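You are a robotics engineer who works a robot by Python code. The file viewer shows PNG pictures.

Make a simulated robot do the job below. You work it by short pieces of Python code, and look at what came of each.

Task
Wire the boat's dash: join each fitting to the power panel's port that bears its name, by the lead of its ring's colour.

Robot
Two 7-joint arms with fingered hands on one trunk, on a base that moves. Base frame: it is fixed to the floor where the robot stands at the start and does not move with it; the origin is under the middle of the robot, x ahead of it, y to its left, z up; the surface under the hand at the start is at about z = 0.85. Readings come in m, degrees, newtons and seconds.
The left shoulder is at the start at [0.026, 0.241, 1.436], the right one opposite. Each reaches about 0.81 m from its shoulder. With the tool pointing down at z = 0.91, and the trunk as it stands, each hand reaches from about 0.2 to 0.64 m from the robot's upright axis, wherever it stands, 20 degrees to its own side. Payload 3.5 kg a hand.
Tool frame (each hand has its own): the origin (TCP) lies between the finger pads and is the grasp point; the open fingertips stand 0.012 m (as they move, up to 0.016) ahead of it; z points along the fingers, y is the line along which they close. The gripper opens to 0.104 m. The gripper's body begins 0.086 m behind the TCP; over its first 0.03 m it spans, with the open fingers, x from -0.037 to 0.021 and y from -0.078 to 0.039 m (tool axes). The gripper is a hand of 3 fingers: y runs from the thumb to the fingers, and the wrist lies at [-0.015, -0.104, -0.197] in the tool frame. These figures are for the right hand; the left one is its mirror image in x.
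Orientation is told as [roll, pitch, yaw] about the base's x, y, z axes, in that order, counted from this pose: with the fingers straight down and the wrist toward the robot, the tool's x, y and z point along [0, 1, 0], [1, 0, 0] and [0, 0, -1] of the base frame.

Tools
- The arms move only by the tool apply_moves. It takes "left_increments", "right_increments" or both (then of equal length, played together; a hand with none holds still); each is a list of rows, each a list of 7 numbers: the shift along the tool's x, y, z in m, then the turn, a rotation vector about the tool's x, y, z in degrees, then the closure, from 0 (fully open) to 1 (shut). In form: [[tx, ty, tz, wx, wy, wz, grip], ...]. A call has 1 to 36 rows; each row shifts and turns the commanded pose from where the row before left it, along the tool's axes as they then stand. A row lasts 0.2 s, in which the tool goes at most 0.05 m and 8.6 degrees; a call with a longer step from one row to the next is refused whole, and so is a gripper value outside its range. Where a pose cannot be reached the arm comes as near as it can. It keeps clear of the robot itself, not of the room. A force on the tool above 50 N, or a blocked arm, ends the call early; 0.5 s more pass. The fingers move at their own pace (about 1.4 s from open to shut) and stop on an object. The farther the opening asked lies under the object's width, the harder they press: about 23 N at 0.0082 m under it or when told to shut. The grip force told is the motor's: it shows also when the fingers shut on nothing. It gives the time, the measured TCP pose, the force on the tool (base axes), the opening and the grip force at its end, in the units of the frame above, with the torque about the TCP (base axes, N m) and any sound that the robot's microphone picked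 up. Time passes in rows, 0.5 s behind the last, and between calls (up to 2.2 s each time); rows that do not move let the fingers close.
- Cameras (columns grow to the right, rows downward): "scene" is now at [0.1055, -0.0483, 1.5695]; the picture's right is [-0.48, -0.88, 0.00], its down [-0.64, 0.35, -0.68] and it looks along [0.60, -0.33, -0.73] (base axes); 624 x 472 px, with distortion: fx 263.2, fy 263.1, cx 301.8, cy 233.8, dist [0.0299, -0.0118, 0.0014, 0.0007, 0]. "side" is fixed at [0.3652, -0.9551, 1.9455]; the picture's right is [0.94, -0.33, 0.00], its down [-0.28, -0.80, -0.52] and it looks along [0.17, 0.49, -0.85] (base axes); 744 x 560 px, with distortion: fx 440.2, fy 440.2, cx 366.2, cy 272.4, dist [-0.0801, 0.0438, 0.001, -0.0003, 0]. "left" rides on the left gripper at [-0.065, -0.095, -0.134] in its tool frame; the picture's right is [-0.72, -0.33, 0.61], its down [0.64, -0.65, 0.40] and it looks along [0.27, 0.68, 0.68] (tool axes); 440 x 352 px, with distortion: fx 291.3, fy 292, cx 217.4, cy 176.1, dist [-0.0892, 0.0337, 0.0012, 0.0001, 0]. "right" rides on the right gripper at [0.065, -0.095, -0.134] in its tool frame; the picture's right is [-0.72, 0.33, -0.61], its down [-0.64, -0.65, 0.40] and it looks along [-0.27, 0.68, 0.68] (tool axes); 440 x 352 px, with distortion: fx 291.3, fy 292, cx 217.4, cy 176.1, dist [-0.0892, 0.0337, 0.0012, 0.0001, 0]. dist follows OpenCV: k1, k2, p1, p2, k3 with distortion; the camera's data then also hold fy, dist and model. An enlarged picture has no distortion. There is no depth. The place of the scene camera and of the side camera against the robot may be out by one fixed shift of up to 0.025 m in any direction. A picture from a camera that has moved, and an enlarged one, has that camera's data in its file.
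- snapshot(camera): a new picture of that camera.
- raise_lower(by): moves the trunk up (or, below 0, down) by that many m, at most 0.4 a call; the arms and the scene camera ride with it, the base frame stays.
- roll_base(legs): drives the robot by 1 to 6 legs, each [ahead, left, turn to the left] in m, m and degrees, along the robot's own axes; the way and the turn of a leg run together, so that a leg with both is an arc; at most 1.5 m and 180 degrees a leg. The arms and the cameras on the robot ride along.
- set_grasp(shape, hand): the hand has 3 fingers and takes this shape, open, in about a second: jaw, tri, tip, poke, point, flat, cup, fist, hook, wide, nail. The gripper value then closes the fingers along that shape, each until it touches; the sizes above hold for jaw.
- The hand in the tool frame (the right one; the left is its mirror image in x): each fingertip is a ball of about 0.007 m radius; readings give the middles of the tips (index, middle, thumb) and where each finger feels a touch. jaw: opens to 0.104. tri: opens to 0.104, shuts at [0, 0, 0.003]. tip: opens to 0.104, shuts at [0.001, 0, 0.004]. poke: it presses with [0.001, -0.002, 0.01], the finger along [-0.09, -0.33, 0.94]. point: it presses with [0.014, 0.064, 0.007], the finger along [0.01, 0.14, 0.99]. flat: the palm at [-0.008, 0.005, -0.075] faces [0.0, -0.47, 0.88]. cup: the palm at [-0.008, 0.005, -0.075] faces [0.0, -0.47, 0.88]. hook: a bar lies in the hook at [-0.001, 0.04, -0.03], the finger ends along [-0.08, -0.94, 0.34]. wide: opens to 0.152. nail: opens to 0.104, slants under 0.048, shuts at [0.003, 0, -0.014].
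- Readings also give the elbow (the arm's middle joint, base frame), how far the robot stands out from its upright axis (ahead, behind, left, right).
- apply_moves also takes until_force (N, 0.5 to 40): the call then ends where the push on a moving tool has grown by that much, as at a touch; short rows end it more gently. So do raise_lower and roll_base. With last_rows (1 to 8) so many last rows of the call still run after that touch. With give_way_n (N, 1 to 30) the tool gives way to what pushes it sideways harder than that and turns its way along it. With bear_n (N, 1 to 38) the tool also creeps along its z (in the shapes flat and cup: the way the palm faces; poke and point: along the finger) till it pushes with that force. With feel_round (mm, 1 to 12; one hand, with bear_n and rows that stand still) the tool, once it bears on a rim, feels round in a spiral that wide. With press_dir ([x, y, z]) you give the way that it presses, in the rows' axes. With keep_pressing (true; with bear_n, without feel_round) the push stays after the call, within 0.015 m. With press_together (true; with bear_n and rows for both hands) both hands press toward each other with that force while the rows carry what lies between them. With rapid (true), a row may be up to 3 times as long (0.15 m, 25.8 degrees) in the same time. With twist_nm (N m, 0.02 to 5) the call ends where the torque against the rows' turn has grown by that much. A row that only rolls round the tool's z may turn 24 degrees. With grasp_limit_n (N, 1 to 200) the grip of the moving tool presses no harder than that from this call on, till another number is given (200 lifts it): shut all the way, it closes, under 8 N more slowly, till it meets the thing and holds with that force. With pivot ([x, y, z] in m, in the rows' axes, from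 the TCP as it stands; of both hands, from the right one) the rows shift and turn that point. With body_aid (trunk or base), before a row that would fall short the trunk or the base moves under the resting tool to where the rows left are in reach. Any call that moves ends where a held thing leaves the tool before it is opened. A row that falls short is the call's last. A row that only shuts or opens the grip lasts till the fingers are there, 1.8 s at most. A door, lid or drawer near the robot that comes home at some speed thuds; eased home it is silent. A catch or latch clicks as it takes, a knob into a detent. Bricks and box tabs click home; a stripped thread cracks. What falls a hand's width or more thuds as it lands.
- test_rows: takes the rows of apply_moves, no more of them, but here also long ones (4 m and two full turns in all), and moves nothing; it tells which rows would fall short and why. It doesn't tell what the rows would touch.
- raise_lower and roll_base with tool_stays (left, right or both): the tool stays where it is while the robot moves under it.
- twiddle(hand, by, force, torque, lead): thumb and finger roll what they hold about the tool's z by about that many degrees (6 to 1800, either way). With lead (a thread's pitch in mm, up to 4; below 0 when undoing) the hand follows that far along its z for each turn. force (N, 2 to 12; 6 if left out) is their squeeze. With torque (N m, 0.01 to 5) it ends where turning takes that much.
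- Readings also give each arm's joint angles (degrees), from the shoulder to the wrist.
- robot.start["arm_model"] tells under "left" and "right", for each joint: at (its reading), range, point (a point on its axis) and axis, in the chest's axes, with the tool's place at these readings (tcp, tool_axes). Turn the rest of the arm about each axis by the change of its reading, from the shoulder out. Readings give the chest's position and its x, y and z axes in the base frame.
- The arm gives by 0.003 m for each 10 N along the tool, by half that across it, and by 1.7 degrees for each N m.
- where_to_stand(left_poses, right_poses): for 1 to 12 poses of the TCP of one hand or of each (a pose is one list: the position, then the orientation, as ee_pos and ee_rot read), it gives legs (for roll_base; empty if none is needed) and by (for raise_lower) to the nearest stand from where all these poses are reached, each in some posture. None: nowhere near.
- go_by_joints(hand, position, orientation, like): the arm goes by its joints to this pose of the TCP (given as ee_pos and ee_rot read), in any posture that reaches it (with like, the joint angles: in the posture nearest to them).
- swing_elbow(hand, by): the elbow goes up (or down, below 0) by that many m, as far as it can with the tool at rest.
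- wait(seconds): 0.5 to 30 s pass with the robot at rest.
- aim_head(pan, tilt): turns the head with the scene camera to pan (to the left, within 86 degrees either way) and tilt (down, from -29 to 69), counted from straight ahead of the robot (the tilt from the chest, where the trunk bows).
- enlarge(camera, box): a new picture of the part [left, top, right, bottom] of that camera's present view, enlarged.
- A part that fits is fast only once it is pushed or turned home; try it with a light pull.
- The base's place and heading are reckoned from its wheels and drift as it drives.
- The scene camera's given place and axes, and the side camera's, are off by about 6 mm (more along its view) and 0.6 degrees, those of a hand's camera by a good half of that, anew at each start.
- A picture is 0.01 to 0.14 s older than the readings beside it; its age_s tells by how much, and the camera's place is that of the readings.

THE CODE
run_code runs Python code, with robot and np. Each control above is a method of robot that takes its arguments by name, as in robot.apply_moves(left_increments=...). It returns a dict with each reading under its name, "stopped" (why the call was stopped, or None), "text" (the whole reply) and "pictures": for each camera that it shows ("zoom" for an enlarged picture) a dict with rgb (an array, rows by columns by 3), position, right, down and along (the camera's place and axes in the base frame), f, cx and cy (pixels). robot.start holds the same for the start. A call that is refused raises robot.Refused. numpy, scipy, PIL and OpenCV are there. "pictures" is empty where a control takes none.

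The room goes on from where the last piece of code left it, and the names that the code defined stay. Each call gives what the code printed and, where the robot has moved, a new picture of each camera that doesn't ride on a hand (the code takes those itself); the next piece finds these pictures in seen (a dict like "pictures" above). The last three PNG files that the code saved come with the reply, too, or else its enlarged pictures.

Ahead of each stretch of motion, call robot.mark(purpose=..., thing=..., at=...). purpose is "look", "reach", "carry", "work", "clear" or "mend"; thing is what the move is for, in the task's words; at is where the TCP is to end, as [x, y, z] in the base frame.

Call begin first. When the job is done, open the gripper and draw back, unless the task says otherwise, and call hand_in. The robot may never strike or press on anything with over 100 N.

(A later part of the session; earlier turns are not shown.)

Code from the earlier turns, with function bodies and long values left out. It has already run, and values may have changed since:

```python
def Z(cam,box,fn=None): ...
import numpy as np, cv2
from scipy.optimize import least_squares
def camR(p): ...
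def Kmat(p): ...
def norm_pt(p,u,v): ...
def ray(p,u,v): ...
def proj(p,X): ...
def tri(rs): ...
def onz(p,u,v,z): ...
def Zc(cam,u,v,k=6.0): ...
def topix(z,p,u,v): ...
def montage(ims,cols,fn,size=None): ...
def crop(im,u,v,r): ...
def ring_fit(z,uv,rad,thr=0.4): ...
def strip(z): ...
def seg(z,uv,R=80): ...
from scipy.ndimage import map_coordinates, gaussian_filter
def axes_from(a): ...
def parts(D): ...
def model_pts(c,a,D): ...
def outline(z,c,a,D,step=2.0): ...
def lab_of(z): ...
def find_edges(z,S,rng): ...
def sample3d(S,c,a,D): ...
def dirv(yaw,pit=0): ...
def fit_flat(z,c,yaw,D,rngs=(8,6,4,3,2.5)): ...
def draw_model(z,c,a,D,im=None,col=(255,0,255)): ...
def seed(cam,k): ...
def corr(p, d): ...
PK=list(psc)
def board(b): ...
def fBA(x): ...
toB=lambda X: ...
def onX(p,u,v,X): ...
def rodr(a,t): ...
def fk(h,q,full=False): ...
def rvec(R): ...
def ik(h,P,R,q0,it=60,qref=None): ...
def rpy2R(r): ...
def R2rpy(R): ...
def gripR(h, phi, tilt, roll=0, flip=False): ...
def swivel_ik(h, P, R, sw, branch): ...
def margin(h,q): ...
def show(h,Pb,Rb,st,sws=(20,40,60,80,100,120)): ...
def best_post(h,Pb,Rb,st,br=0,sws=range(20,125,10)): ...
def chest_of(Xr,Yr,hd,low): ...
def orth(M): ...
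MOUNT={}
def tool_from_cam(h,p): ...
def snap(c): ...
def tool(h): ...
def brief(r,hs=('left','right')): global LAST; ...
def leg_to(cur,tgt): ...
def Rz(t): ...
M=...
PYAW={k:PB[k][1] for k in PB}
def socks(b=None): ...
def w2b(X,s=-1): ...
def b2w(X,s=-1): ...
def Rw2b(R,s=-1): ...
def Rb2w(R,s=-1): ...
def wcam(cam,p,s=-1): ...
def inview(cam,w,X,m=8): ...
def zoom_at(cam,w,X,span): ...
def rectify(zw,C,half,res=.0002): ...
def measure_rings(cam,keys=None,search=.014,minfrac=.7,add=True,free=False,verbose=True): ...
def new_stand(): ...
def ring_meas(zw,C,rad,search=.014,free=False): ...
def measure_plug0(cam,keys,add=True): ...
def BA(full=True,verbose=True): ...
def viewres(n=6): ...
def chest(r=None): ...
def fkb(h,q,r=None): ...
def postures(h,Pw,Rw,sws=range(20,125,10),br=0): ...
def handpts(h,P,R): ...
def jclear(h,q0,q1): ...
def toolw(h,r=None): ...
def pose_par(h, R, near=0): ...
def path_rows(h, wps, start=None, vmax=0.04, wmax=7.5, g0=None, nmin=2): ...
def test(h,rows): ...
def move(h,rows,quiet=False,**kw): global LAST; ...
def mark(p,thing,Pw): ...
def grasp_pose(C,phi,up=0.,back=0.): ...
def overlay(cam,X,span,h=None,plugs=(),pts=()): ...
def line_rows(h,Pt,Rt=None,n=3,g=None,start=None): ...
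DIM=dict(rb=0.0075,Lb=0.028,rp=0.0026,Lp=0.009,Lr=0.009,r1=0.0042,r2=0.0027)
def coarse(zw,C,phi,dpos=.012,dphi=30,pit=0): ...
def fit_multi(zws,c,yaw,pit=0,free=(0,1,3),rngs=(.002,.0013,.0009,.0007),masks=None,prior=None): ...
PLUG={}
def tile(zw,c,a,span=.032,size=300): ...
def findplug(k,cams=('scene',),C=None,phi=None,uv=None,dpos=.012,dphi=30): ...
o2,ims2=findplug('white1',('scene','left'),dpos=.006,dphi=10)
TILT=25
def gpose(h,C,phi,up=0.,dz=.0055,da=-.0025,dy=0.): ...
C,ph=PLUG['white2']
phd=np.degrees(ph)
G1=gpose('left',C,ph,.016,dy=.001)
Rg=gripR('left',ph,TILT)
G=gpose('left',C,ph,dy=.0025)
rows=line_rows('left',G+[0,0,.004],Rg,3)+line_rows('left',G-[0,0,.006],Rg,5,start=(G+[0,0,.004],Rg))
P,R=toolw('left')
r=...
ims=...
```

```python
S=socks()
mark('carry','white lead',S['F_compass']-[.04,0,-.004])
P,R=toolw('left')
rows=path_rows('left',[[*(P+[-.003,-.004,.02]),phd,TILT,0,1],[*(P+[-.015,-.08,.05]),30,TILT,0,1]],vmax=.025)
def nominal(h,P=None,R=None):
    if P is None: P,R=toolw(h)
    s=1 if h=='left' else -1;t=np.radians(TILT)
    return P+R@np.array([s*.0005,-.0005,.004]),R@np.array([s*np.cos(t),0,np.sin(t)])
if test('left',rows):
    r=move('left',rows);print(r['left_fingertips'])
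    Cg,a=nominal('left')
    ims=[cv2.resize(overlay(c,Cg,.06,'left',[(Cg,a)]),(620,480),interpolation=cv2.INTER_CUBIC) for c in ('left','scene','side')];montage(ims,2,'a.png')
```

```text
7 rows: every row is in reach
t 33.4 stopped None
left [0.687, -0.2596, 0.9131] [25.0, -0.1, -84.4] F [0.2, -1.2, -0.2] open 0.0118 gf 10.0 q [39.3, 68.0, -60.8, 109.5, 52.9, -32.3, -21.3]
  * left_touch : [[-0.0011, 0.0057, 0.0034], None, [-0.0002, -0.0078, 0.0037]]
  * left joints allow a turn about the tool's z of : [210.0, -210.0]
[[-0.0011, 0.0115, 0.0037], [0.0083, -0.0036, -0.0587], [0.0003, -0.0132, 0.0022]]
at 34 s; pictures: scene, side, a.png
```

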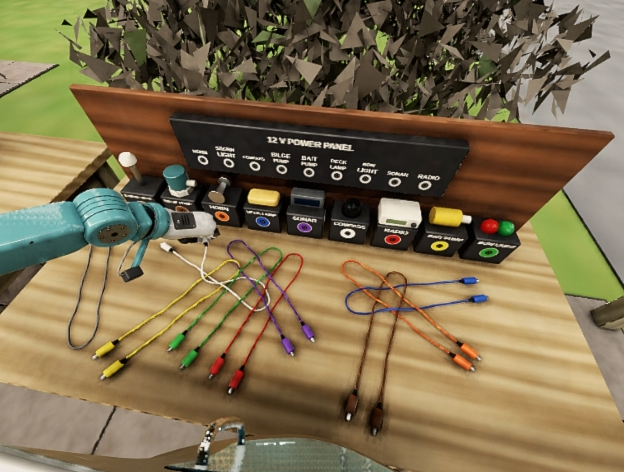

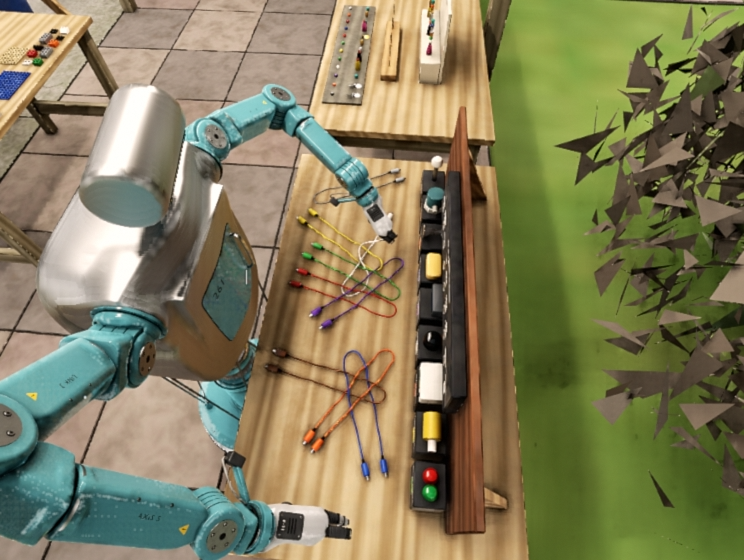

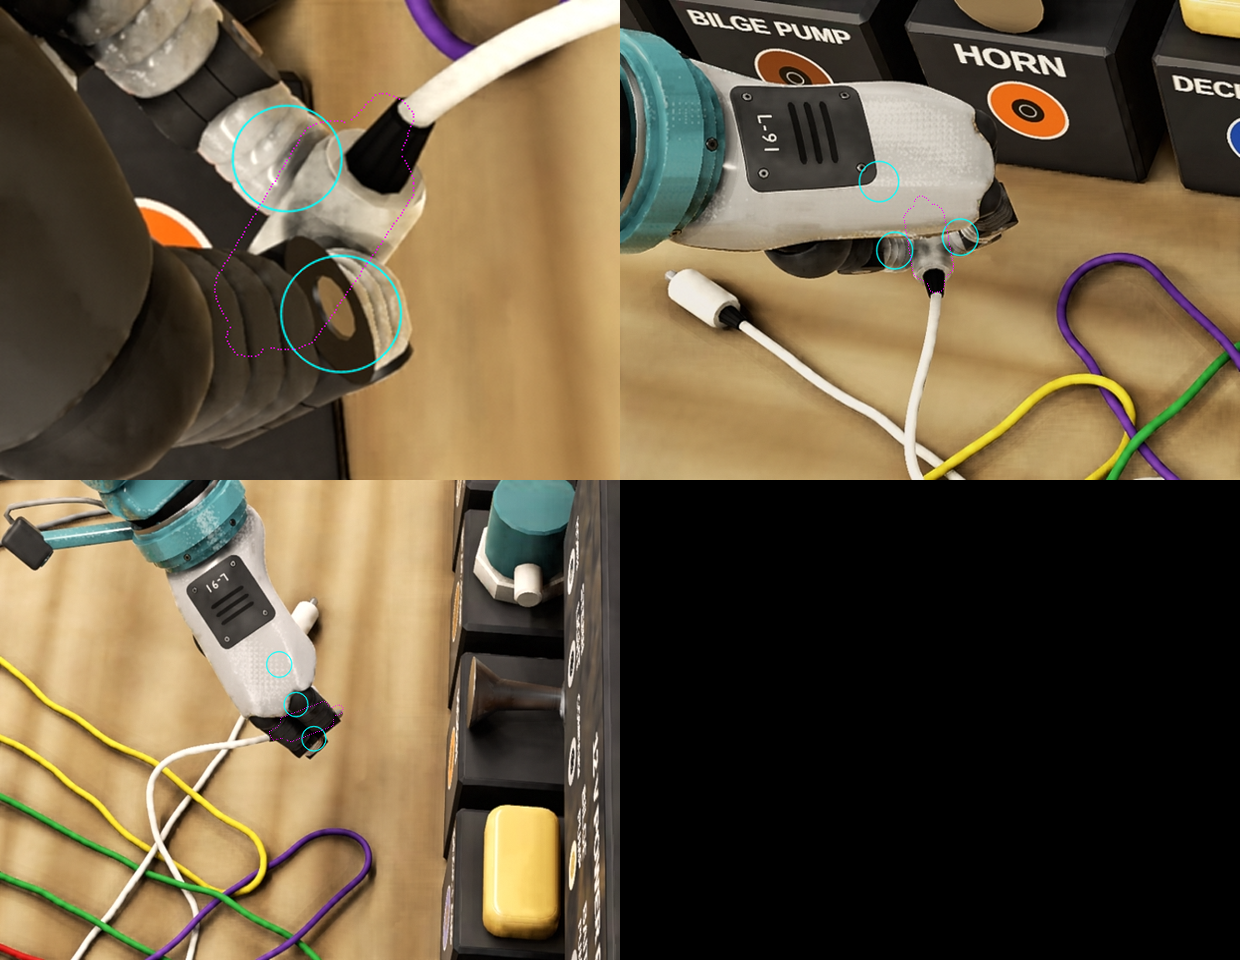

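```python
def ins_pose(h,k,gap,roll=0,ct=None,at=None):
    # tool pose that puts the pin's tip gap in front of socket k; ct, at: plug centre and axis in the tool frame
    s=1 if h=='left' else -1;t=np.radians(TILT)
    a0=np.array([s*np.cos(t),0,np.sin(t)])
    if ct is None: ct=np.array([s*.0005,-.0005,.004]);at=a0
    R=gripR(h,0,TILT,roll);v=np.cross(R@at,[1,0,0]);n=np.linalg.norm(v)
    if n>1e-6: R=rodr(v/n,np.arcsin(n))@R
    return socks()[k]-[gap+.023,0,0]-R@ct,R
Pt,Rt=ins_pose('left','F_compass',.012);print(Pt)
rows=path_rows('left',[[.755,-.10,.925,5,TILT,0,1],[.775,-.235,.91,0,TILT,0,1],[*Pt,0,TILT,0,1]],vmax=.028)
if test('left',rows):
    r=move('left',rows);print(r['left_fingertips'])
    Cg,a=nominal('left')
    ims=[cv2.resize(overlay(c,Cg,.06,'left',[(Cg,a)]),(620,480),interpolation=cv2.INTER_CUBIC) for c in ('left','scene','side')];montage(ims,2,'a.png')
```

```text
[ 0.7917 -0.274   0.8958]
15 rows: every row is in reach
t 37.0 stopped None
left [0.5989, -0.5773, 0.8943] [24.9, -0.2, -114.5] F [-0.6, 0.6, 0.2] open 0.0119 gf 10.1 q [56.1, 17.2, -72.5, 79.5, 57.1, -43.8, -42.4]
  * left_touch : [[-0.0005, 0.0062, 0.0038], None, [-0.0023, -0.0079, 0.0037]]
  * left joints allow a turn about the tool's z of : [80.0, -80.0]
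[[-0.0015, 0.0098, 0.0042], [0.0087, -0.0018, -0.0591], [-0.0014, -0.013, 0.0017]]
at 37 s; pictures: scene, side, a.png
```

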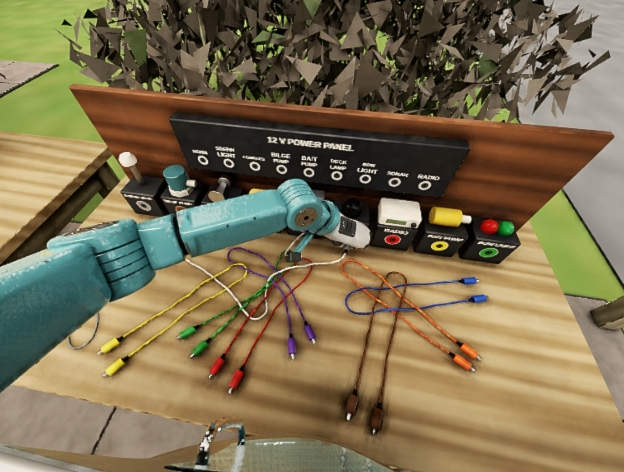

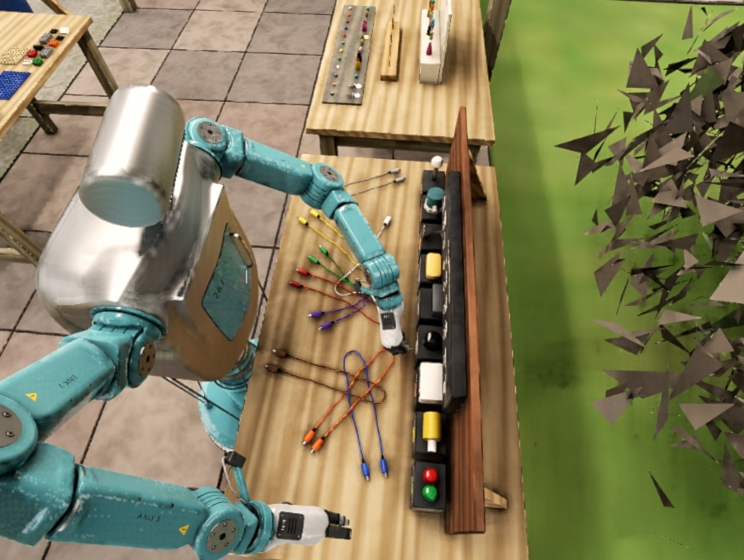

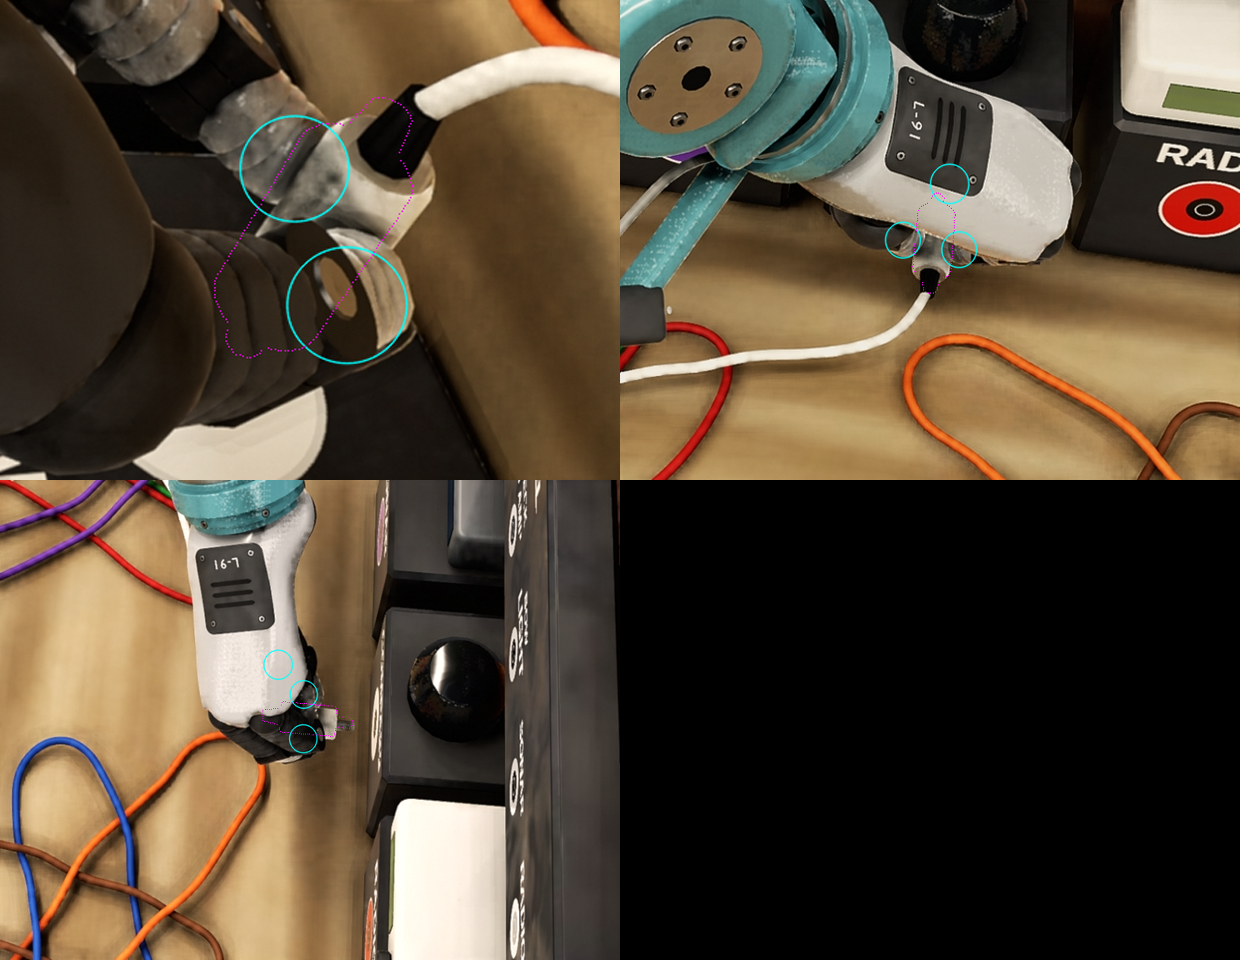

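```python
o1,i1=measure_rings('left');o2,i2=measure_rings('scene',keys=['F_radio','F_bait','P_deck','P_bow','F_bilge','P_horn']);BA();viewres(2)
Cg,a=nominal('left');ZW={};ims=[]
for c in ('left','scene','side'):
    w=wcam(c,snap(c));ZW[c]=wcam(c,zoom_at(c,w,Cg,.05));z=ZW[c];uv=proj(z,Cg);s_=z['f']/np.linalg.norm(Cg-z['position']);print(c,uv,s_)
    im=crop(z['rgb'],round(uv[0])+.5,round(uv[1])+.5,int(.028*s_));im=(255*(im/255.)**.7).astype(np.uint8)
    ims.append(cv2.resize(im,(640,640),interpolation=cv2.INTER_CUBIC))
montage(ims,2,'a.png')
```

```text
left F_bait [-7.4 -1.4] r 18.6 frac 1.0 d 0.37
left F_bow [-10.1  -1.4] r 18.67 frac 1.0 d 0.46
scene F_radio [-0.3 -0.5] r 18.1 frac 1.0 d 0.68
scene F_bait [-0.6 -0.6] r 18.16 frac 1.0 d 0.71
scene P_deck [-0.2 -0.3] r 12.12 frac 1.0 d 0.6
scene P_bow [-0.3 -0.3] r 12.11 frac 1.0 d 0.6
scene P_horn [-0.1 -0.1] r 12.12 frac 1.0 d 0.67
scene [-0.9 -5.8  7. ] [ 0.08  0.42 -0.04] sd [3.7 4.5 4.9] rms 0.26
side [ -6.3 -10.3   7.1] [ 0.12  0.23 -0.21] sd [2.6 2.3 1.5] rms 0.4
right [ 3.  -1.3 -3.6] [ 0.13 -0.05  0.29] sd [1.1 1.  0.8] rms 0.38
left [ 2.5  1.7 -9.6] [-0.09  0.25  0.1 ] sd [0.5 0.6 0.7] rms 0.51
shift [-0.8  6.9 -5.6] b [ 0.108   0.8925  0.8788 -0.1655  0.062   1.0254] zp 0.8577 sd [0.1 0.5 0.1 0.1 0.1 0.5 0.4]
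stand [-0.0096  0.0014 -0.4285] sd [0.9 0.9 1.1] rms last 0.4
left 1 2 mean mm [0.18 1.15] sd [0.01 0.11]
scene 1 5 mean mm [-0.21 -0.19] sd [0.07 0.06]
left [220.4451 172.5314] 6808.663416703434
scene [311.2793 236.0469] 2476.2914346800276
side [372.7725 281.7117] 2298.42974541384
at 37 s; pictures: a.png
```

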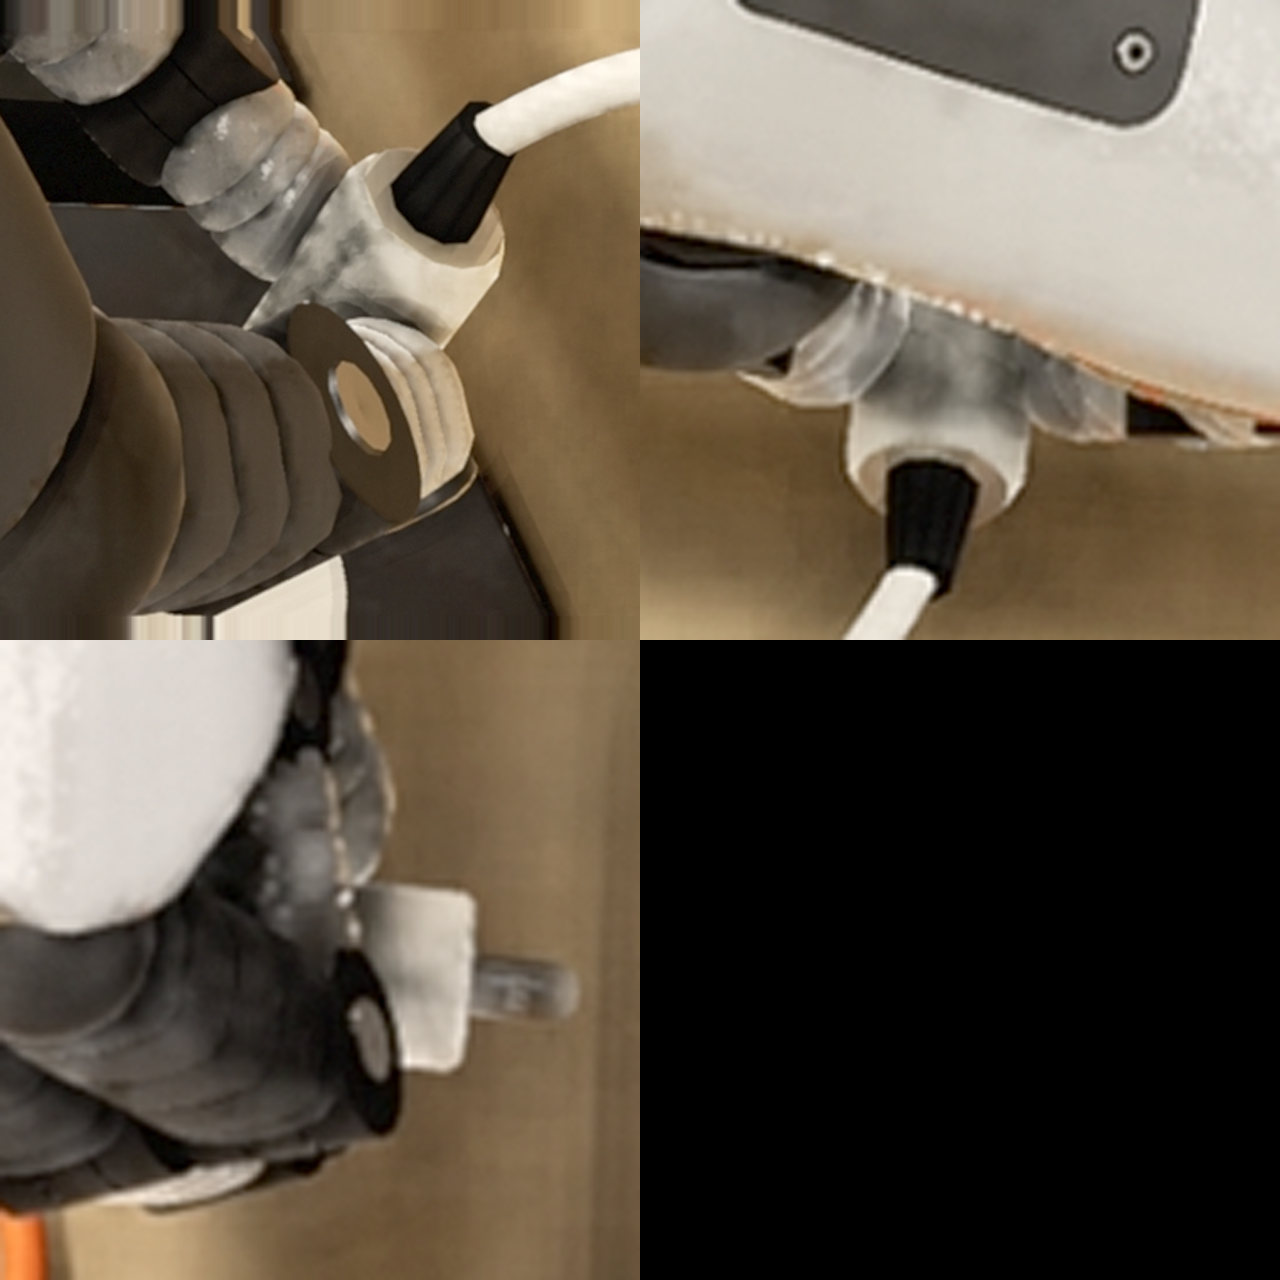

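```python
def outline2(z,c,a,D,step,mode):
    Mp=model_pts(c,a,D);U=[proj(z,m) for m in Mp]
    Hs=[cv2.convexHull(u.astype(np.float32),returnPoints=False)[:,0] for u in U];S=[]
    behind=(c-z['position'])@a/np.linalg.norm(c-z['position'])>.1
    for pi,(u,h) in enumerate(zip(U,Hs)):
        cen=u[h].mean(0);acc=0;sv=(Mp[pi]-c)@a
        for i,j in zip(h,np.roll(h,-1)):
            d=u[j]-u[i];L=np.linalg.norm(d)
            if L<1e-6: continue
            n=np.array([d[1],-d[0]])/L
            if n@(u[i]-cen)<0:n=-n
            while acc<L:
                t=acc/L;p=u[i]+t*d;acc+=step;s=sv[i]*(1-t)+sv[j]*t;ok=True
                if 'rear' not in mode and s<.006: ok=False
                if 'front' not in mode and s>-.0075: ok=False
                if -.0075<s<.006: ok=False
                for pj in range(3):
                    if pj!=pi and not(pi==2 and behind) and cv2.pointPolygonTest(U[pj][Hs[pj]].astype(np.float32),(float(p[0]),float(p[1])),True)>-2: ok=False
                if ok:S.append((pi,i,j,t,p[0],p[1],n[0],n[1]))
            acc-=L
    return np.array(S)
def edges2(z,S,rng):
    E,ok,g=find_edges(z,S,rng)
    b=S[:,0]==2
    if b.any():
        if 'lg' not in z: z['lg']=cv2.GaussianBlur(np.log(z['rgb'].max(2).astype(np.float32)+25),(0,0),.8)
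        s=S[b];ts=np.arange(-rng-1,rng+1.01,.5);X=s[:,4,None]+s[:,6,None]*ts;Y=s[:,5,None]+s[:,7,None]*ts
        V=map_coordinates(z['lg'],[Y,X],order=1,mode='nearest');G=V[:,4:]-V[:,:-4];tt=ts[2:-2]
        G=G*(V[:,:-4]<np.log(25+70))
        k=(G*np.exp(-.5*(tt/rng)**2)).argmax(1);E[b]=s[:,4:6]+s[:,6:8]*(tt[k]+.3)[:,None];ok[b]=G[np.arange(len(k)),k]>.1
    return E,ok
def fit_held(h,ZW,modes,D=None,init=None,rngs=(.0035,.0025,.0015,.001,.0007,.0007),nuis={'left':.0003,'right':.0003,'scene':.0006,'side':.0007},PR=None,fitdim=False):
    D=dict(D or DIM);P,R=PR;c0,a0=nominal(h,P,R);ey=R[:,1];ez=np.cross(a0,ey);ez*=np.sign(ez[2]);cams=list(ZW)
    def pose(x):
        a=a0+ey*x[3]+ez*x[4];a/=np.linalg.norm(a);return c0+a*x[0]+ey*x[1]+ez*x[2],a
    x=np.zeros(5+2*len(cams))
    if init is not None:x[:5]=init
    sd0=np.r_[.002,.0006,.0013,.06,.15,np.repeat([nuis[c] for c in cams],2)]
    for rng in rngs:
        data=[];c,a=pose(x)
        for n,cam in enumerate(cams):
            z=ZW[cam];s_=z['f']/np.linalg.norm(c-z['position']);sh=x[5+2*n]*z['right']+x[6+2*n]*z['down']
            S=outline2(z,c+sh,a,D,.0005*s_,modes[cam]);E,ok=edges2(z,S,max(2,rng*s_));data.append((z,S[ok],E[ok],s_))
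        def f(x,D=D):
            c,a=pose(x);r=[]
            for n,(z,S,E,s_) in enumerate(data):
                if len(S)>1:
                    e=((proj(z,sample3d(S,c+x[5+2*n]*z['right']+x[6+2*n]*z['down'],a,D))-E)*S[:,6:8]).sum(1)/s_
                    k=max(.00015,rng*.15);r.append(np.sign(e)*np.sqrt(np.log1p((e/k)**2))*k/.0003)
            return np.r_[np.concatenate(r),x/sd0]
        if fitdim and rng<.0011:
            ks=['r1','r2','Lr','rb']
            g=lambda y:np.r_[f(y[:-4],{**D,**dict(zip(ks,y[-4:]))}),(y[-4:]-[DIM[k] for k in ks])/.0005]
            r=least_squares(g,np.r_[x,[D[k] for k in ks]],x_scale=np.r_[sd0,[.001]*4],max_nfev=15);x=r.x[:-4];D.update(zip(ks,r.x[-4:]))
        else:
            r=least_squares(f,x,x_scale=sd0,max_nfev=15);x=r.x
    cov=np.linalg.inv(r.jac.T@r.jac);c,a=pose(x);ims=[]
    for n,cam in enumerate(cams):
        z,S,E,s_=data[n];cc=c+x[5+2*n]*z['right']+x[6+2*n]*z['down'];uv=proj(z,cc);rad=int(.028*s_);u0,v0=round(uv[0])+.5,round(uv[1])+.5
        im=cv2.resize((255*(crop(z['rgb'],u0,v0,rad)/255.)**.7).astype(np.uint8),(420,420),interpolation=cv2.INTER_CUBIC);k=210/rad
        for s in outline(z,cc,a,D,.001*s_): cv2.circle(im,(int((s[4]-u0)*k+210),int((s[5]-v0)*k+210)),0,(0,255,255),-1)
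        for s in outline2(z,cc,a,D,.0005*s_,modes[cam]): cv2.circle(im,(int((s[4]-u0)*k+210),int((s[5]-v0)*k+210)),1,(255,0,255),-1)
        ims.append(im)
    J=np.array([0,0,1,0,.023]);Jy=np.array([0,1,0,.023,0])
    print('held: along,y,up mm',np.round(x[:3]*1000,1),'yaw,pitch',np.round(np.degrees(x[3:5]),1),'sd',np.round(np.degrees(np.sqrt(np.diag(cov))[3:5]),1),'tip sd y,z',round(1000*np.sqrt(Jy@cov[:5,:5]@Jy),2),round(1000*np.sqrt(J@cov[:5,:5]@J),2),'nuis',np.round(x[5:]*1000,1))
    if fitdim: print({k:round(v*1000,2) for k,v in D.items()})
    return c,a,ims,x
def get_views(h,cams):
    P,R=toolw(h);Cg,a=nominal(h,P,R);ZW={}
    for c in cams:
        p=snap(c);w=wcam(c,p)
        if inview(c,w,Cg) is None: continue
        z=zoom_at(c,w,Cg-a*.004,.055)
        if c==h:
            z=dict(z);Rb=Rw2b(R);z['position']=w2b(P)+Rb@MOUNT[h][0];z['right'],z['down'],z['along']=(Rb@MOUNT[h][1]).T
        ZW[c]=wcam(c,z)
    return ZW,(P,R)
ZW,PR=get_views('left',('left','scene','side'));MODES={'left':'rear','right':'rear','scene':'rear','side':'front'}
S=socks();allims=[]
for cams in (('left','scene','side'),('left','scene'),('left',)):
    c,a,ims,x=fit_held('left',{k:ZW[k] for k in cams},MODES,PR=PR,fitdim=len(cams)==3);allims+=ims;print(cams,'tip-socket',np.round((c+a*.023-S['F_compass'])*1000,1),a)
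montage(allims,3,'a.png')
```

```text
held: along,y,up mm [-1.7  0.5 -0.5] yaw,pitch [2.4 4.6] sd [0.4 0.9] tip sd y,z 0.37 0.68 nuis [-0.1 -0.2 -0.7  0.5  0.7  0.5]
{'rb': np.float64(7.52), 'Lb': 28.0, 'rp': 2.6, 'Lp': 9.0, 'Lr': np.float64(9.25), 'r1': np.float64(4.06), 'r2': np.float64(2.89)}
('left', 'scene', 'side') tip-socket [-11.5  -1.8   0.3] [ 0.996  -0.0413  0.0793]
held: along,y,up mm [-2.5  0.1  0.2] yaw,pitch [2.  5.2] sd [0.6 1.2] tip sd y,z 0.51 0.91 nuis [-0.1 -0.1 -0.4  0.3]
('left', 'scene') tip-socket [-12.3  -1.2   1.2] [ 0.9955 -0.0335  0.0888]
held: along,y,up mm [-1.9  0.  -1.4] yaw,pitch [-1.4  0.3] sd [2.1 2.3] tip sd y,z 1.13 1.33 nuis [ 0.1 -0. ]
('left',) tip-socket [-11.6   0.1  -2.2] [0.9997 0.0253 0.0042]
at 37 s; pictures: a.png
```

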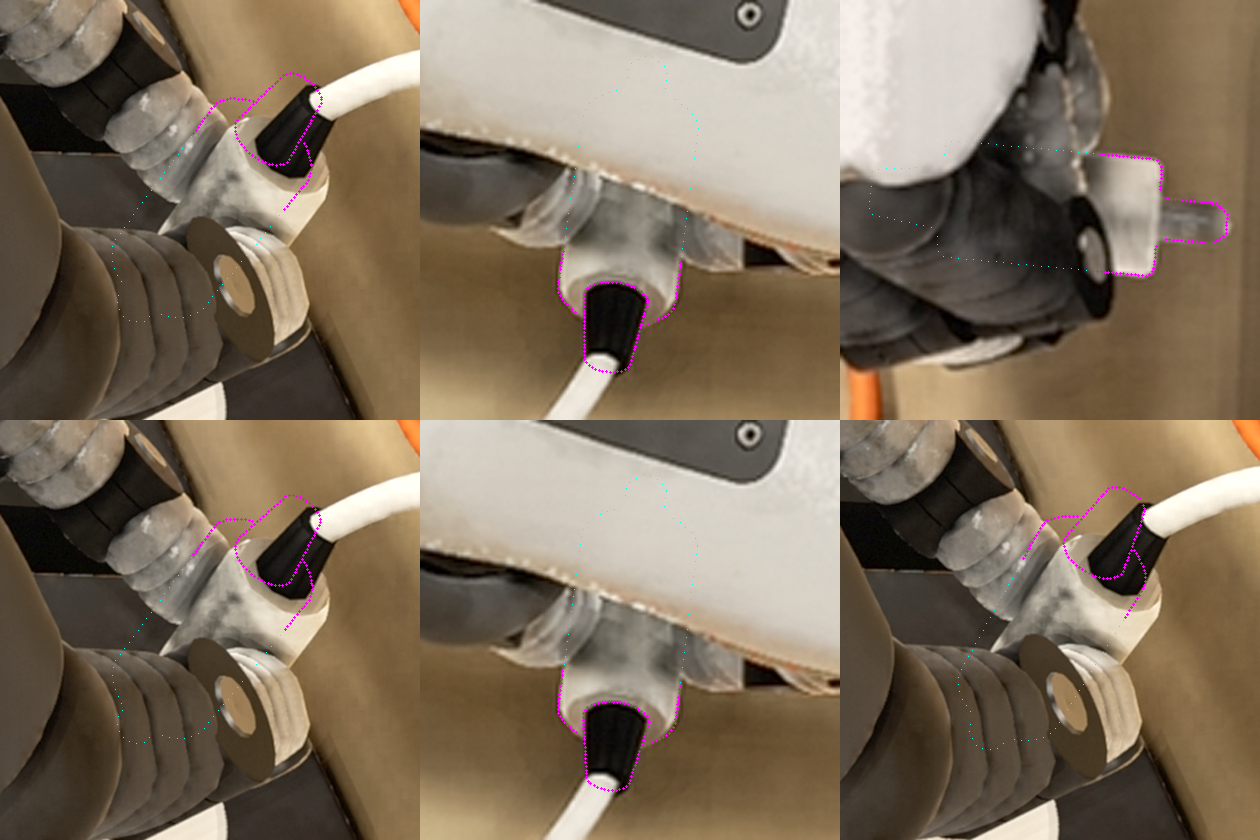

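```python
def boot_shift(z,c,a,D,rng=.006):
    s_=z['f']/np.linalg.norm(c-z['position']);u=proj(z,model_pts(c,a,D)[2]);hull=cv2.convexHull(u.astype(np.float32))[:,0]
    g=np.log(z['rgb'].max(2).astype(np.float32)+25);g=np.clip(g,np.log(50),np.log(110));H,W=g.shape
    m=int(rng*s_);pad=int(.0016*s_)+2;x0,y0=np.floor(hull.min(0)).astype(int)-pad;x1,y1=np.ceil(hull.max(0)).astype(int)+pad
    T=np.zeros((y1-y0,x1-x0),np.uint8);cv2.fillConvexPoly(T,np.round(hull-[x0,y0]).astype(np.int32),1)
    k=int(.0012*s_)*2+1;Do=cv2.dilate(T,cv2.getStructuringElement(cv2.MORPH_ELLIPSE,(k,k)))-T
    K=(Do/Do.sum()-T/T.sum()).astype(np.float32)
    B=400;gp=cv2.copyMakeBorder(g,B,B,B,B,cv2.BORDER_REPLICATE);sub=gp[y0-m+B:y1+m+B,x0-m+B:x1+m+B]
    sc_=cv2.matchTemplate(sub,K,cv2.TM_CCORR);j,i=np.unravel_index(sc_.argmax(),sc_.shape)
    return np.array([i-m,j-m],float),float(sc_.max())
def fit_held(h,ZW,modes,D=None,init=None,rngs=(None,.0015,.001,.0007,.0005),nuis={'left':.0004,'right':.0004,'scene':.0006,'side':.0007},PR=None,fitdim=False,brng=.006):
    D=dict(D or DIM);P,R=PR;c0,a0=nominal(h,P,R);ey=R[:,1];ez=np.cross(a0,ey);ez*=np.sign(ez[2]);cams=list(ZW)
    def pose(x):
        a=a0+ey*x[3]+ez*x[4];a/=np.linalg.norm(a);return c0+a*x[0]+ey*x[1]+ez*x[2],a
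    x=np.zeros(5+2*len(cams))
    if init is not None:x[:5]=init
    sd0=np.r_[.002,.0007,.0013,.06,.15,np.repeat([nuis[c] for c in cams],2)]
    for rng in rngs:
        data=[];c,a=pose(x)
        for n,cam in enumerate(cams):
            z=ZW[cam];s_=z['f']/np.linalg.norm(c-z['position']);sh=x[5+2*n]*z['right']+x[6+2*n]*z['down']
            S=outline2(z,c+sh,a,D,.0005*s_,modes[cam])
            if rng is None:
                ok=S[:,0]==2
                E=S[:,4:6]+(boot_shift(z,c+sh,a,D,brng)[0] if ok.any() else 0)
            else: E,ok=edges2(z,S,max(2,rng*s_))
            data.append((z,S[ok],E[ok],s_))
        k=.005 if rng is None else max(.00015,rng*.2);sg=.0006 if rng is None else .0003
        def f(x,D=D):
            c,a=pose(x);r=[]
            for n,(z,S,E,s_) in enumerate(data):
                if len(S)>1:
                    e=((proj(z,sample3d(S,c+x[5+2*n]*z['right']+x[6+2*n]*z['down'],a,D))-E)*S[:,6:8]).sum(1)/s_
                    r.append(np.sign(e)*np.sqrt(np.log1p((e/k)**2))*k/sg)
            return np.r_[np.concatenate(r),x/sd0]
        if fitdim and rng and rng<.0011:
            ks=['r1','r2','Lr','rb']
            g=lambda y:np.r_[f(y[:-4],{**D,**dict(zip(ks,y[-4:]))}),(y[-4:]-[DIM[k] for k in ks])/.0005]
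            r=least_squares(g,np.r_[x,[D[k] for k in ks]],x_scale=np.r_[sd0,[.001]*4],max_nfev=15);x=r.x[:-4];D.update(zip(ks,r.x[-4:]))
        else:
            r=least_squares(f,x,x_scale=sd0,max_nfev=15);x=r.x
    cov=np.linalg.inv(r.jac.T@r.jac);c,a=pose(x);ims=[]
    for n,cam in enumerate(cams):
        z,S,E,s_=data[n];cc=c+x[5+2*n]*z['right']+x[6+2*n]*z['down'];uv=proj(z,cc);rad=int(.028*s_);u0,v0=round(uv[0])+.5,round(uv[1])+.5
        im=cv2.resize((255*(crop(z['rgb'],u0,v0,rad)/255.)**.7).astype(np.uint8),(420,420),interpolation=cv2.INTER_CUBIC);k=210/rad
        for s in outline(z,cc,a,D,.001*s_): cv2.circle(im,(int((s[4]-u0)*k+210),int((s[5]-v0)*k+210)),0,(0,255,255),-1)
        for s in outline2(z,cc,a,D,.0005*s_,modes[cam]): cv2.circle(im,(int((s[4]-u0)*k+210),int((s[5]-v0)*k+210)),1,(255,0,255),-1)
        ims.append(im)
    J=np.array([0,0,1,0,.023]);Jy=np.array([0,1,0,.023,0])
    print('held: along,y,up mm',np.round(x[:3]*1000,1),'yaw,pitch',np.round(np.degrees(x[3:5]),1),'sd',np.round(np.degrees(np.sqrt(np.diag(cov))[3:5]),1),'tip sd y,z',round(1000*np.sqrt(Jy@cov[:5,:5]@Jy),2),round(1000*np.sqrt(J@cov[:5,:5]@J),2),'nuis',np.round(x[5:]*1000,1))
    if fitdim: print({k:round(v*1000,2) for k,v in D.items()})
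    return c,a,ims,x
allims=[]
for cams in (('left','scene','side'),('left','scene'),('left',)):
    c,a,ims,x=fit_held('left',{k:ZW[k] for k in cams},MODES,PR=PR,fitdim=len(cams)==3);allims+=ims;print(cams,'tip-socket',np.round((c+a*.023-S['F_compass'])*1000,1),a)
montage(allims,3,'a.png')
```

```text
Traceback (most recent call last):
  File "code44", line 56, in <module>
    c,a,ims,x=fit_held('left',{k:ZW[k] for k in cams},MODES,PR=PR,fitdim=len(cams)==3);allims+=ims;print(cams,'tip-socket',np.round((c+a*.023-S['F_compass'])*1000,1),a)
              ~~~~~~~~^^^^^^^^^^^^^^^^^^^^^^^^^^^^^^^^^^^^^^^^^^^^^^^^^^^^^^^^^^^^^^^^
  File "code44", line 26, in fit_held
    E=S[:,4:6]+(boot_shift(z,c+sh,a,D,brng)[0] if ok.any() else 0)
                ~~~~~~~~~~^^^^^^^^^^^^^^^^^
  File "code44", line 10, in boot_shift
    sc_=cv2.matchTemplate(sub,K,cv2.TM_CCORR);j,i=np.unravel_index(sc_.argmax(),sc_.shape)
cv2.error: OpenCV(4.12.0) /io/opencv/modules/imgproc/src/templmatch.cpp:1168: error: (-215:Assertion failed) (depth == CV_8U || depth == CV_32F) && type == _templ.type() && _img.dims() <= 2 in function 'matchTemplate'
at 37 s; pictures: none, as the robot has not moved
```

```python
def boot_shift(z,c,a,D,rng=.006):
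    s_=z['f']/np.linalg.norm(c-z['position']);u=proj(z,model_pts(c,a,D)[2]);hull=cv2.convexHull(u.astype(np.float32))[:,0]
    g=np.log(z['rgb'].max(2).astype(np.float32)+25);g=np.clip(g,np.log(40),np.log(100)).astype(np.float32);H,W=g.shape
    m=int(rng*s_);pad=int(.0016*s_)+2;x0,y0=np.floor(hull.min(0)).astype(int)-pad;x1,y1=np.ceil(hull.max(0)).astype(int)+pad
    T=np.zeros((y1-y0,x1-x0),np.uint8);cv2.fillConvexPoly(T,np.round(hull-[x0,y0]).astype(np.int32),1)
    k=int(.0012*s_)*2+1;Do=cv2.dilate(T,cv2.getStructuringElement(cv2.MORPH_ELLIPSE,(k,k)))-T
    K=(Do/Do.sum()-T/T.sum()).astype(np.float32)
    B=400;gp=cv2.copyMakeBorder(g,B,B,B,B,cv2.BORDER_REPLICATE);sub=np.ascontiguousarray(gp[y0-m+B:y1+m+B,x0-m+B:x1+m+B])
    sc_=cv2.matchTemplate(sub,K,cv2.TM_CCORR);j,i=np.unravel_index(sc_.argmax(),sc_.shape)
    return np.array([i-m,j-m],float),float(sc_.max())
allims=[]
for cams in (('left','scene','side'),('left','scene'),('left',)):
    c,a,ims,x=fit_held('left',{k:ZW[k] for k in cams},MODES,PR=PR,fitdim=len(cams)==3);allims+=ims;print(cams,'tip-socket',np.round((c+a*.023-S['F_compass'])*1000,1),a)
montage(allims,3,'a.png')
```

```text
held: along,y,up mm [-0.5 -0.4 -3.6] yaw,pitch [1.9 3.2] sd [0.4 0.6] tip sd y,z 0.37 0.6 nuis [ 0.4  0.3  0.3  0.  -0.2  0.1]
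{'rb': np.float64(7.51), 'Lb': 28.0, 'rp': 2.6, 'Lp': 9.0, 'Lr': np.float64(9.74), 'r1': np.float64(3.99), 'r2': np.float64(2.87)}
('left', 'scene', 'side') tip-socket [-10.3  -0.7  -3.3] [ 0.998  -0.0322  0.0542]
held: along,y,up mm [-0.4 -0.5 -3.6] yaw,pitch [1.1 4.3] sd [0.6 0.7] tip sd y,z 0.52 0.75 nuis [0.3 0.2 0.2 0.1]
('left', 'scene') tip-socket [-10.1  -0.4  -2.8] [ 0.9971 -0.0184  0.074 ]
held: along,y,up mm [-0.4 -1.1 -3.3] yaw,pitch [-1.1  5.1] sd [0.8 0.9] tip sd y,z 0.69 0.86 nuis [0.4 0.3]
('left',) tip-socket [-10.2   1.1  -2.2] [0.9959 0.0203 0.0882]
at 37 s; pictures: a.png
```

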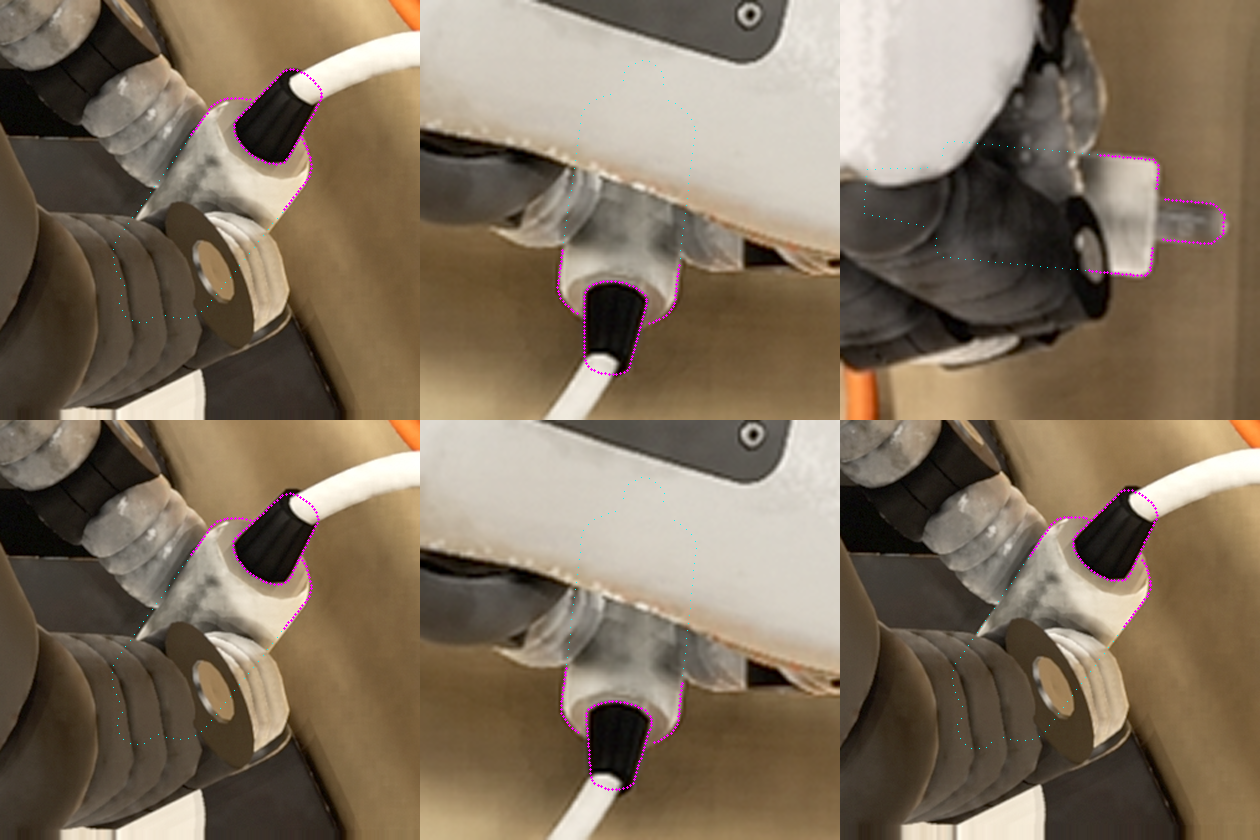

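```python
DIM.update(Lr=.0097,r1=.004,r2=.00285)
c,a,ims,x=fit_held('left',ZW,MODES,PR=PR)
P,R=PR;ct=R.T@(c-P);at=R.T@a
P1,R1=ins_pose('left','F_compass',.003,0,ct,at);P2,_=ins_pose('left','F_compass',-.012,0,ct,at)
mark('work','white lead',ins_pose('left','F_compass',-.009,0,ct,at)[0])
rows=line_rows('left',P1,R1,3,start=PR)+line_rows('left',P2,R1,8,start=(P1,R1))
r=move('left',rows,until_force=7.);print(r['text'][-400:])
def held_now(h,k,cams,init=None,save=True):
    ZW,PR=get_views(h,cams);c,a,ims,x=fit_held(h,ZW,MODES,PR=PR,init=init)
    print('tip-socket mm',np.round((c+a*.023-socks()[k])*1000,1),'axis deg',np.round(np.degrees([np.arctan2(a[1],a[0]),np.arcsin(a[2])]),1))
    if save: montage(ims,3,'a.png')
    P,R=PR;return dict(c=c,a=a,PR=PR,ct=R.T@(c-P),at=R.T@a,x=x,ims=ims)
print('tool - P1',(toolw('left')[0]-P1)*1000)
H=held_now('left','F_compass',('left','scene','side'),init=x[:5])
```

```text
held: along,y,up mm [-0.6 -0.4 -3.5] yaw,pitch [1.8 3.3] sd [0.4 0.6] tip sd y,z 0.37 0.6 nuis [ 0.4  0.3  0.3  0.  -0.1  0.1]
t 39.0 stopped stopped in row 8 (left hand): the held thing left the tool; the commanded pose is now the measured one
left [0.6117, -0.584, 0.8992] [22.0, 0.3, -112.9] F [-0.3, 0.2, 0.0] open 0.0001 gf 4.9 q [58.2, 14.7, -71.5, 74.0, 61.6, -46.0, -44.3]
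  * left joints allow a turn about the tool's z of : [60.0, -90.0]
  * stopped in row 8 (left hand) : the held thing left the tool; the commanded pose is now the measured one
-90.0]
trunk travel left (down, up): [-0.38, 0.374]
robot x, y, heading: [0.133, -0.3375, -24.5]
stands out: [0.549, 0.24, 0.364, 0.513]
chest position: [0.1556, -0.3515, 1.2862]
chest axes: [[0.9075, -0.4138, -0.0722], [0.4149, 0.9099, 0.0], [0.0657, -0.0299, 0.9974]]
head pan, tilt: [9.9, 52.0]
stopped in row 8 (left hand): the held thing left the tool; the commanded pose is now the measured one
tool - P1 [ 6.1013 -0.1769 -0.4203]
held: along,y,up mm [ 5.8 -0.9 -1.8] yaw,pitch [ 4.2 12.5] sd [0.7 1.4] tip sd y,z 0.45 0.86 nuis [ 0.4  0.4  0.9 -0.1  0.5 -0.8]
tip-socket mm [ 9.1 -1.   5.9] axis deg [-2.5  9.2]
at 39 s; pictures: scene, side, a.png
```

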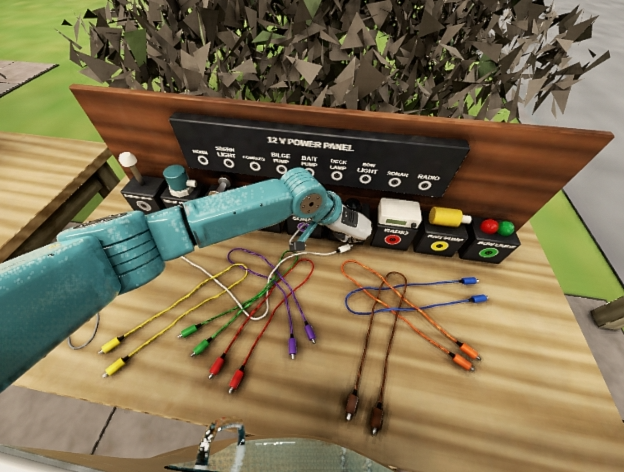

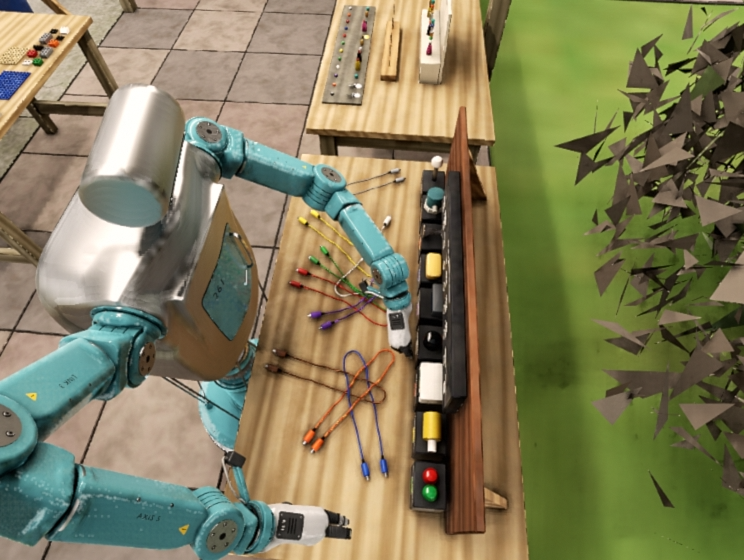

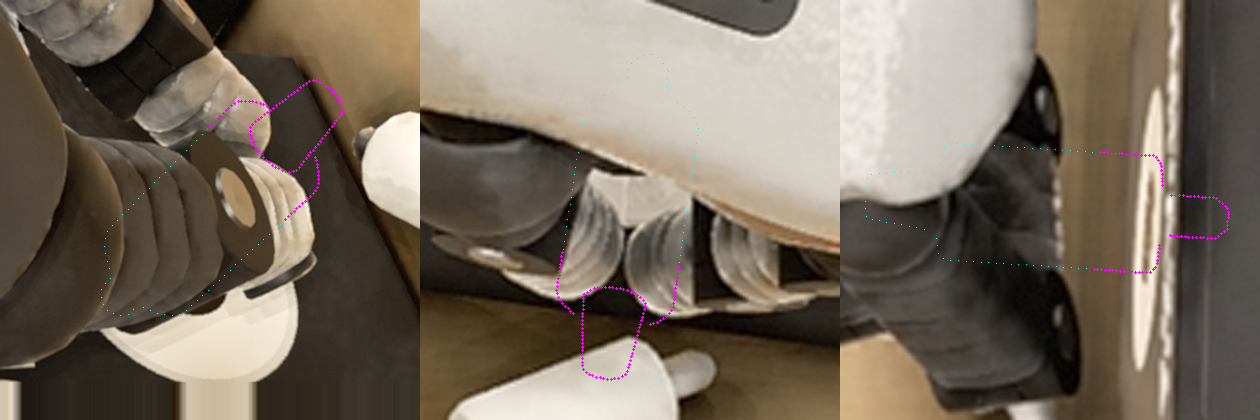

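```python
o,ims=findplug('white2',('scene',),uv=(343,247),phi=-55,dpos=.012,dphi=40)
P,R=toolw('left')
a_=cv2.resize(overlay('scene',P,.09),(620,480),interpolation=cv2.INTER_CUBIC)
b_=cv2.resize(overlay('left',P+[.01,0,-.01],.07),(620,480),interpolation=cv2.INTER_CUBIC)
montage([(255*(i/255.)**.7).astype(np.uint8) for i in (a_,b_)]+ims,2,'a.png')
z=Z('right',[0,0,440,352],'b.png')
```

```text
white2 scene [ 0.8071 -0.2715  0.8577] -55.8 score 0.9 err 0.13
at 39 s; pictures: a.png, b.png
```

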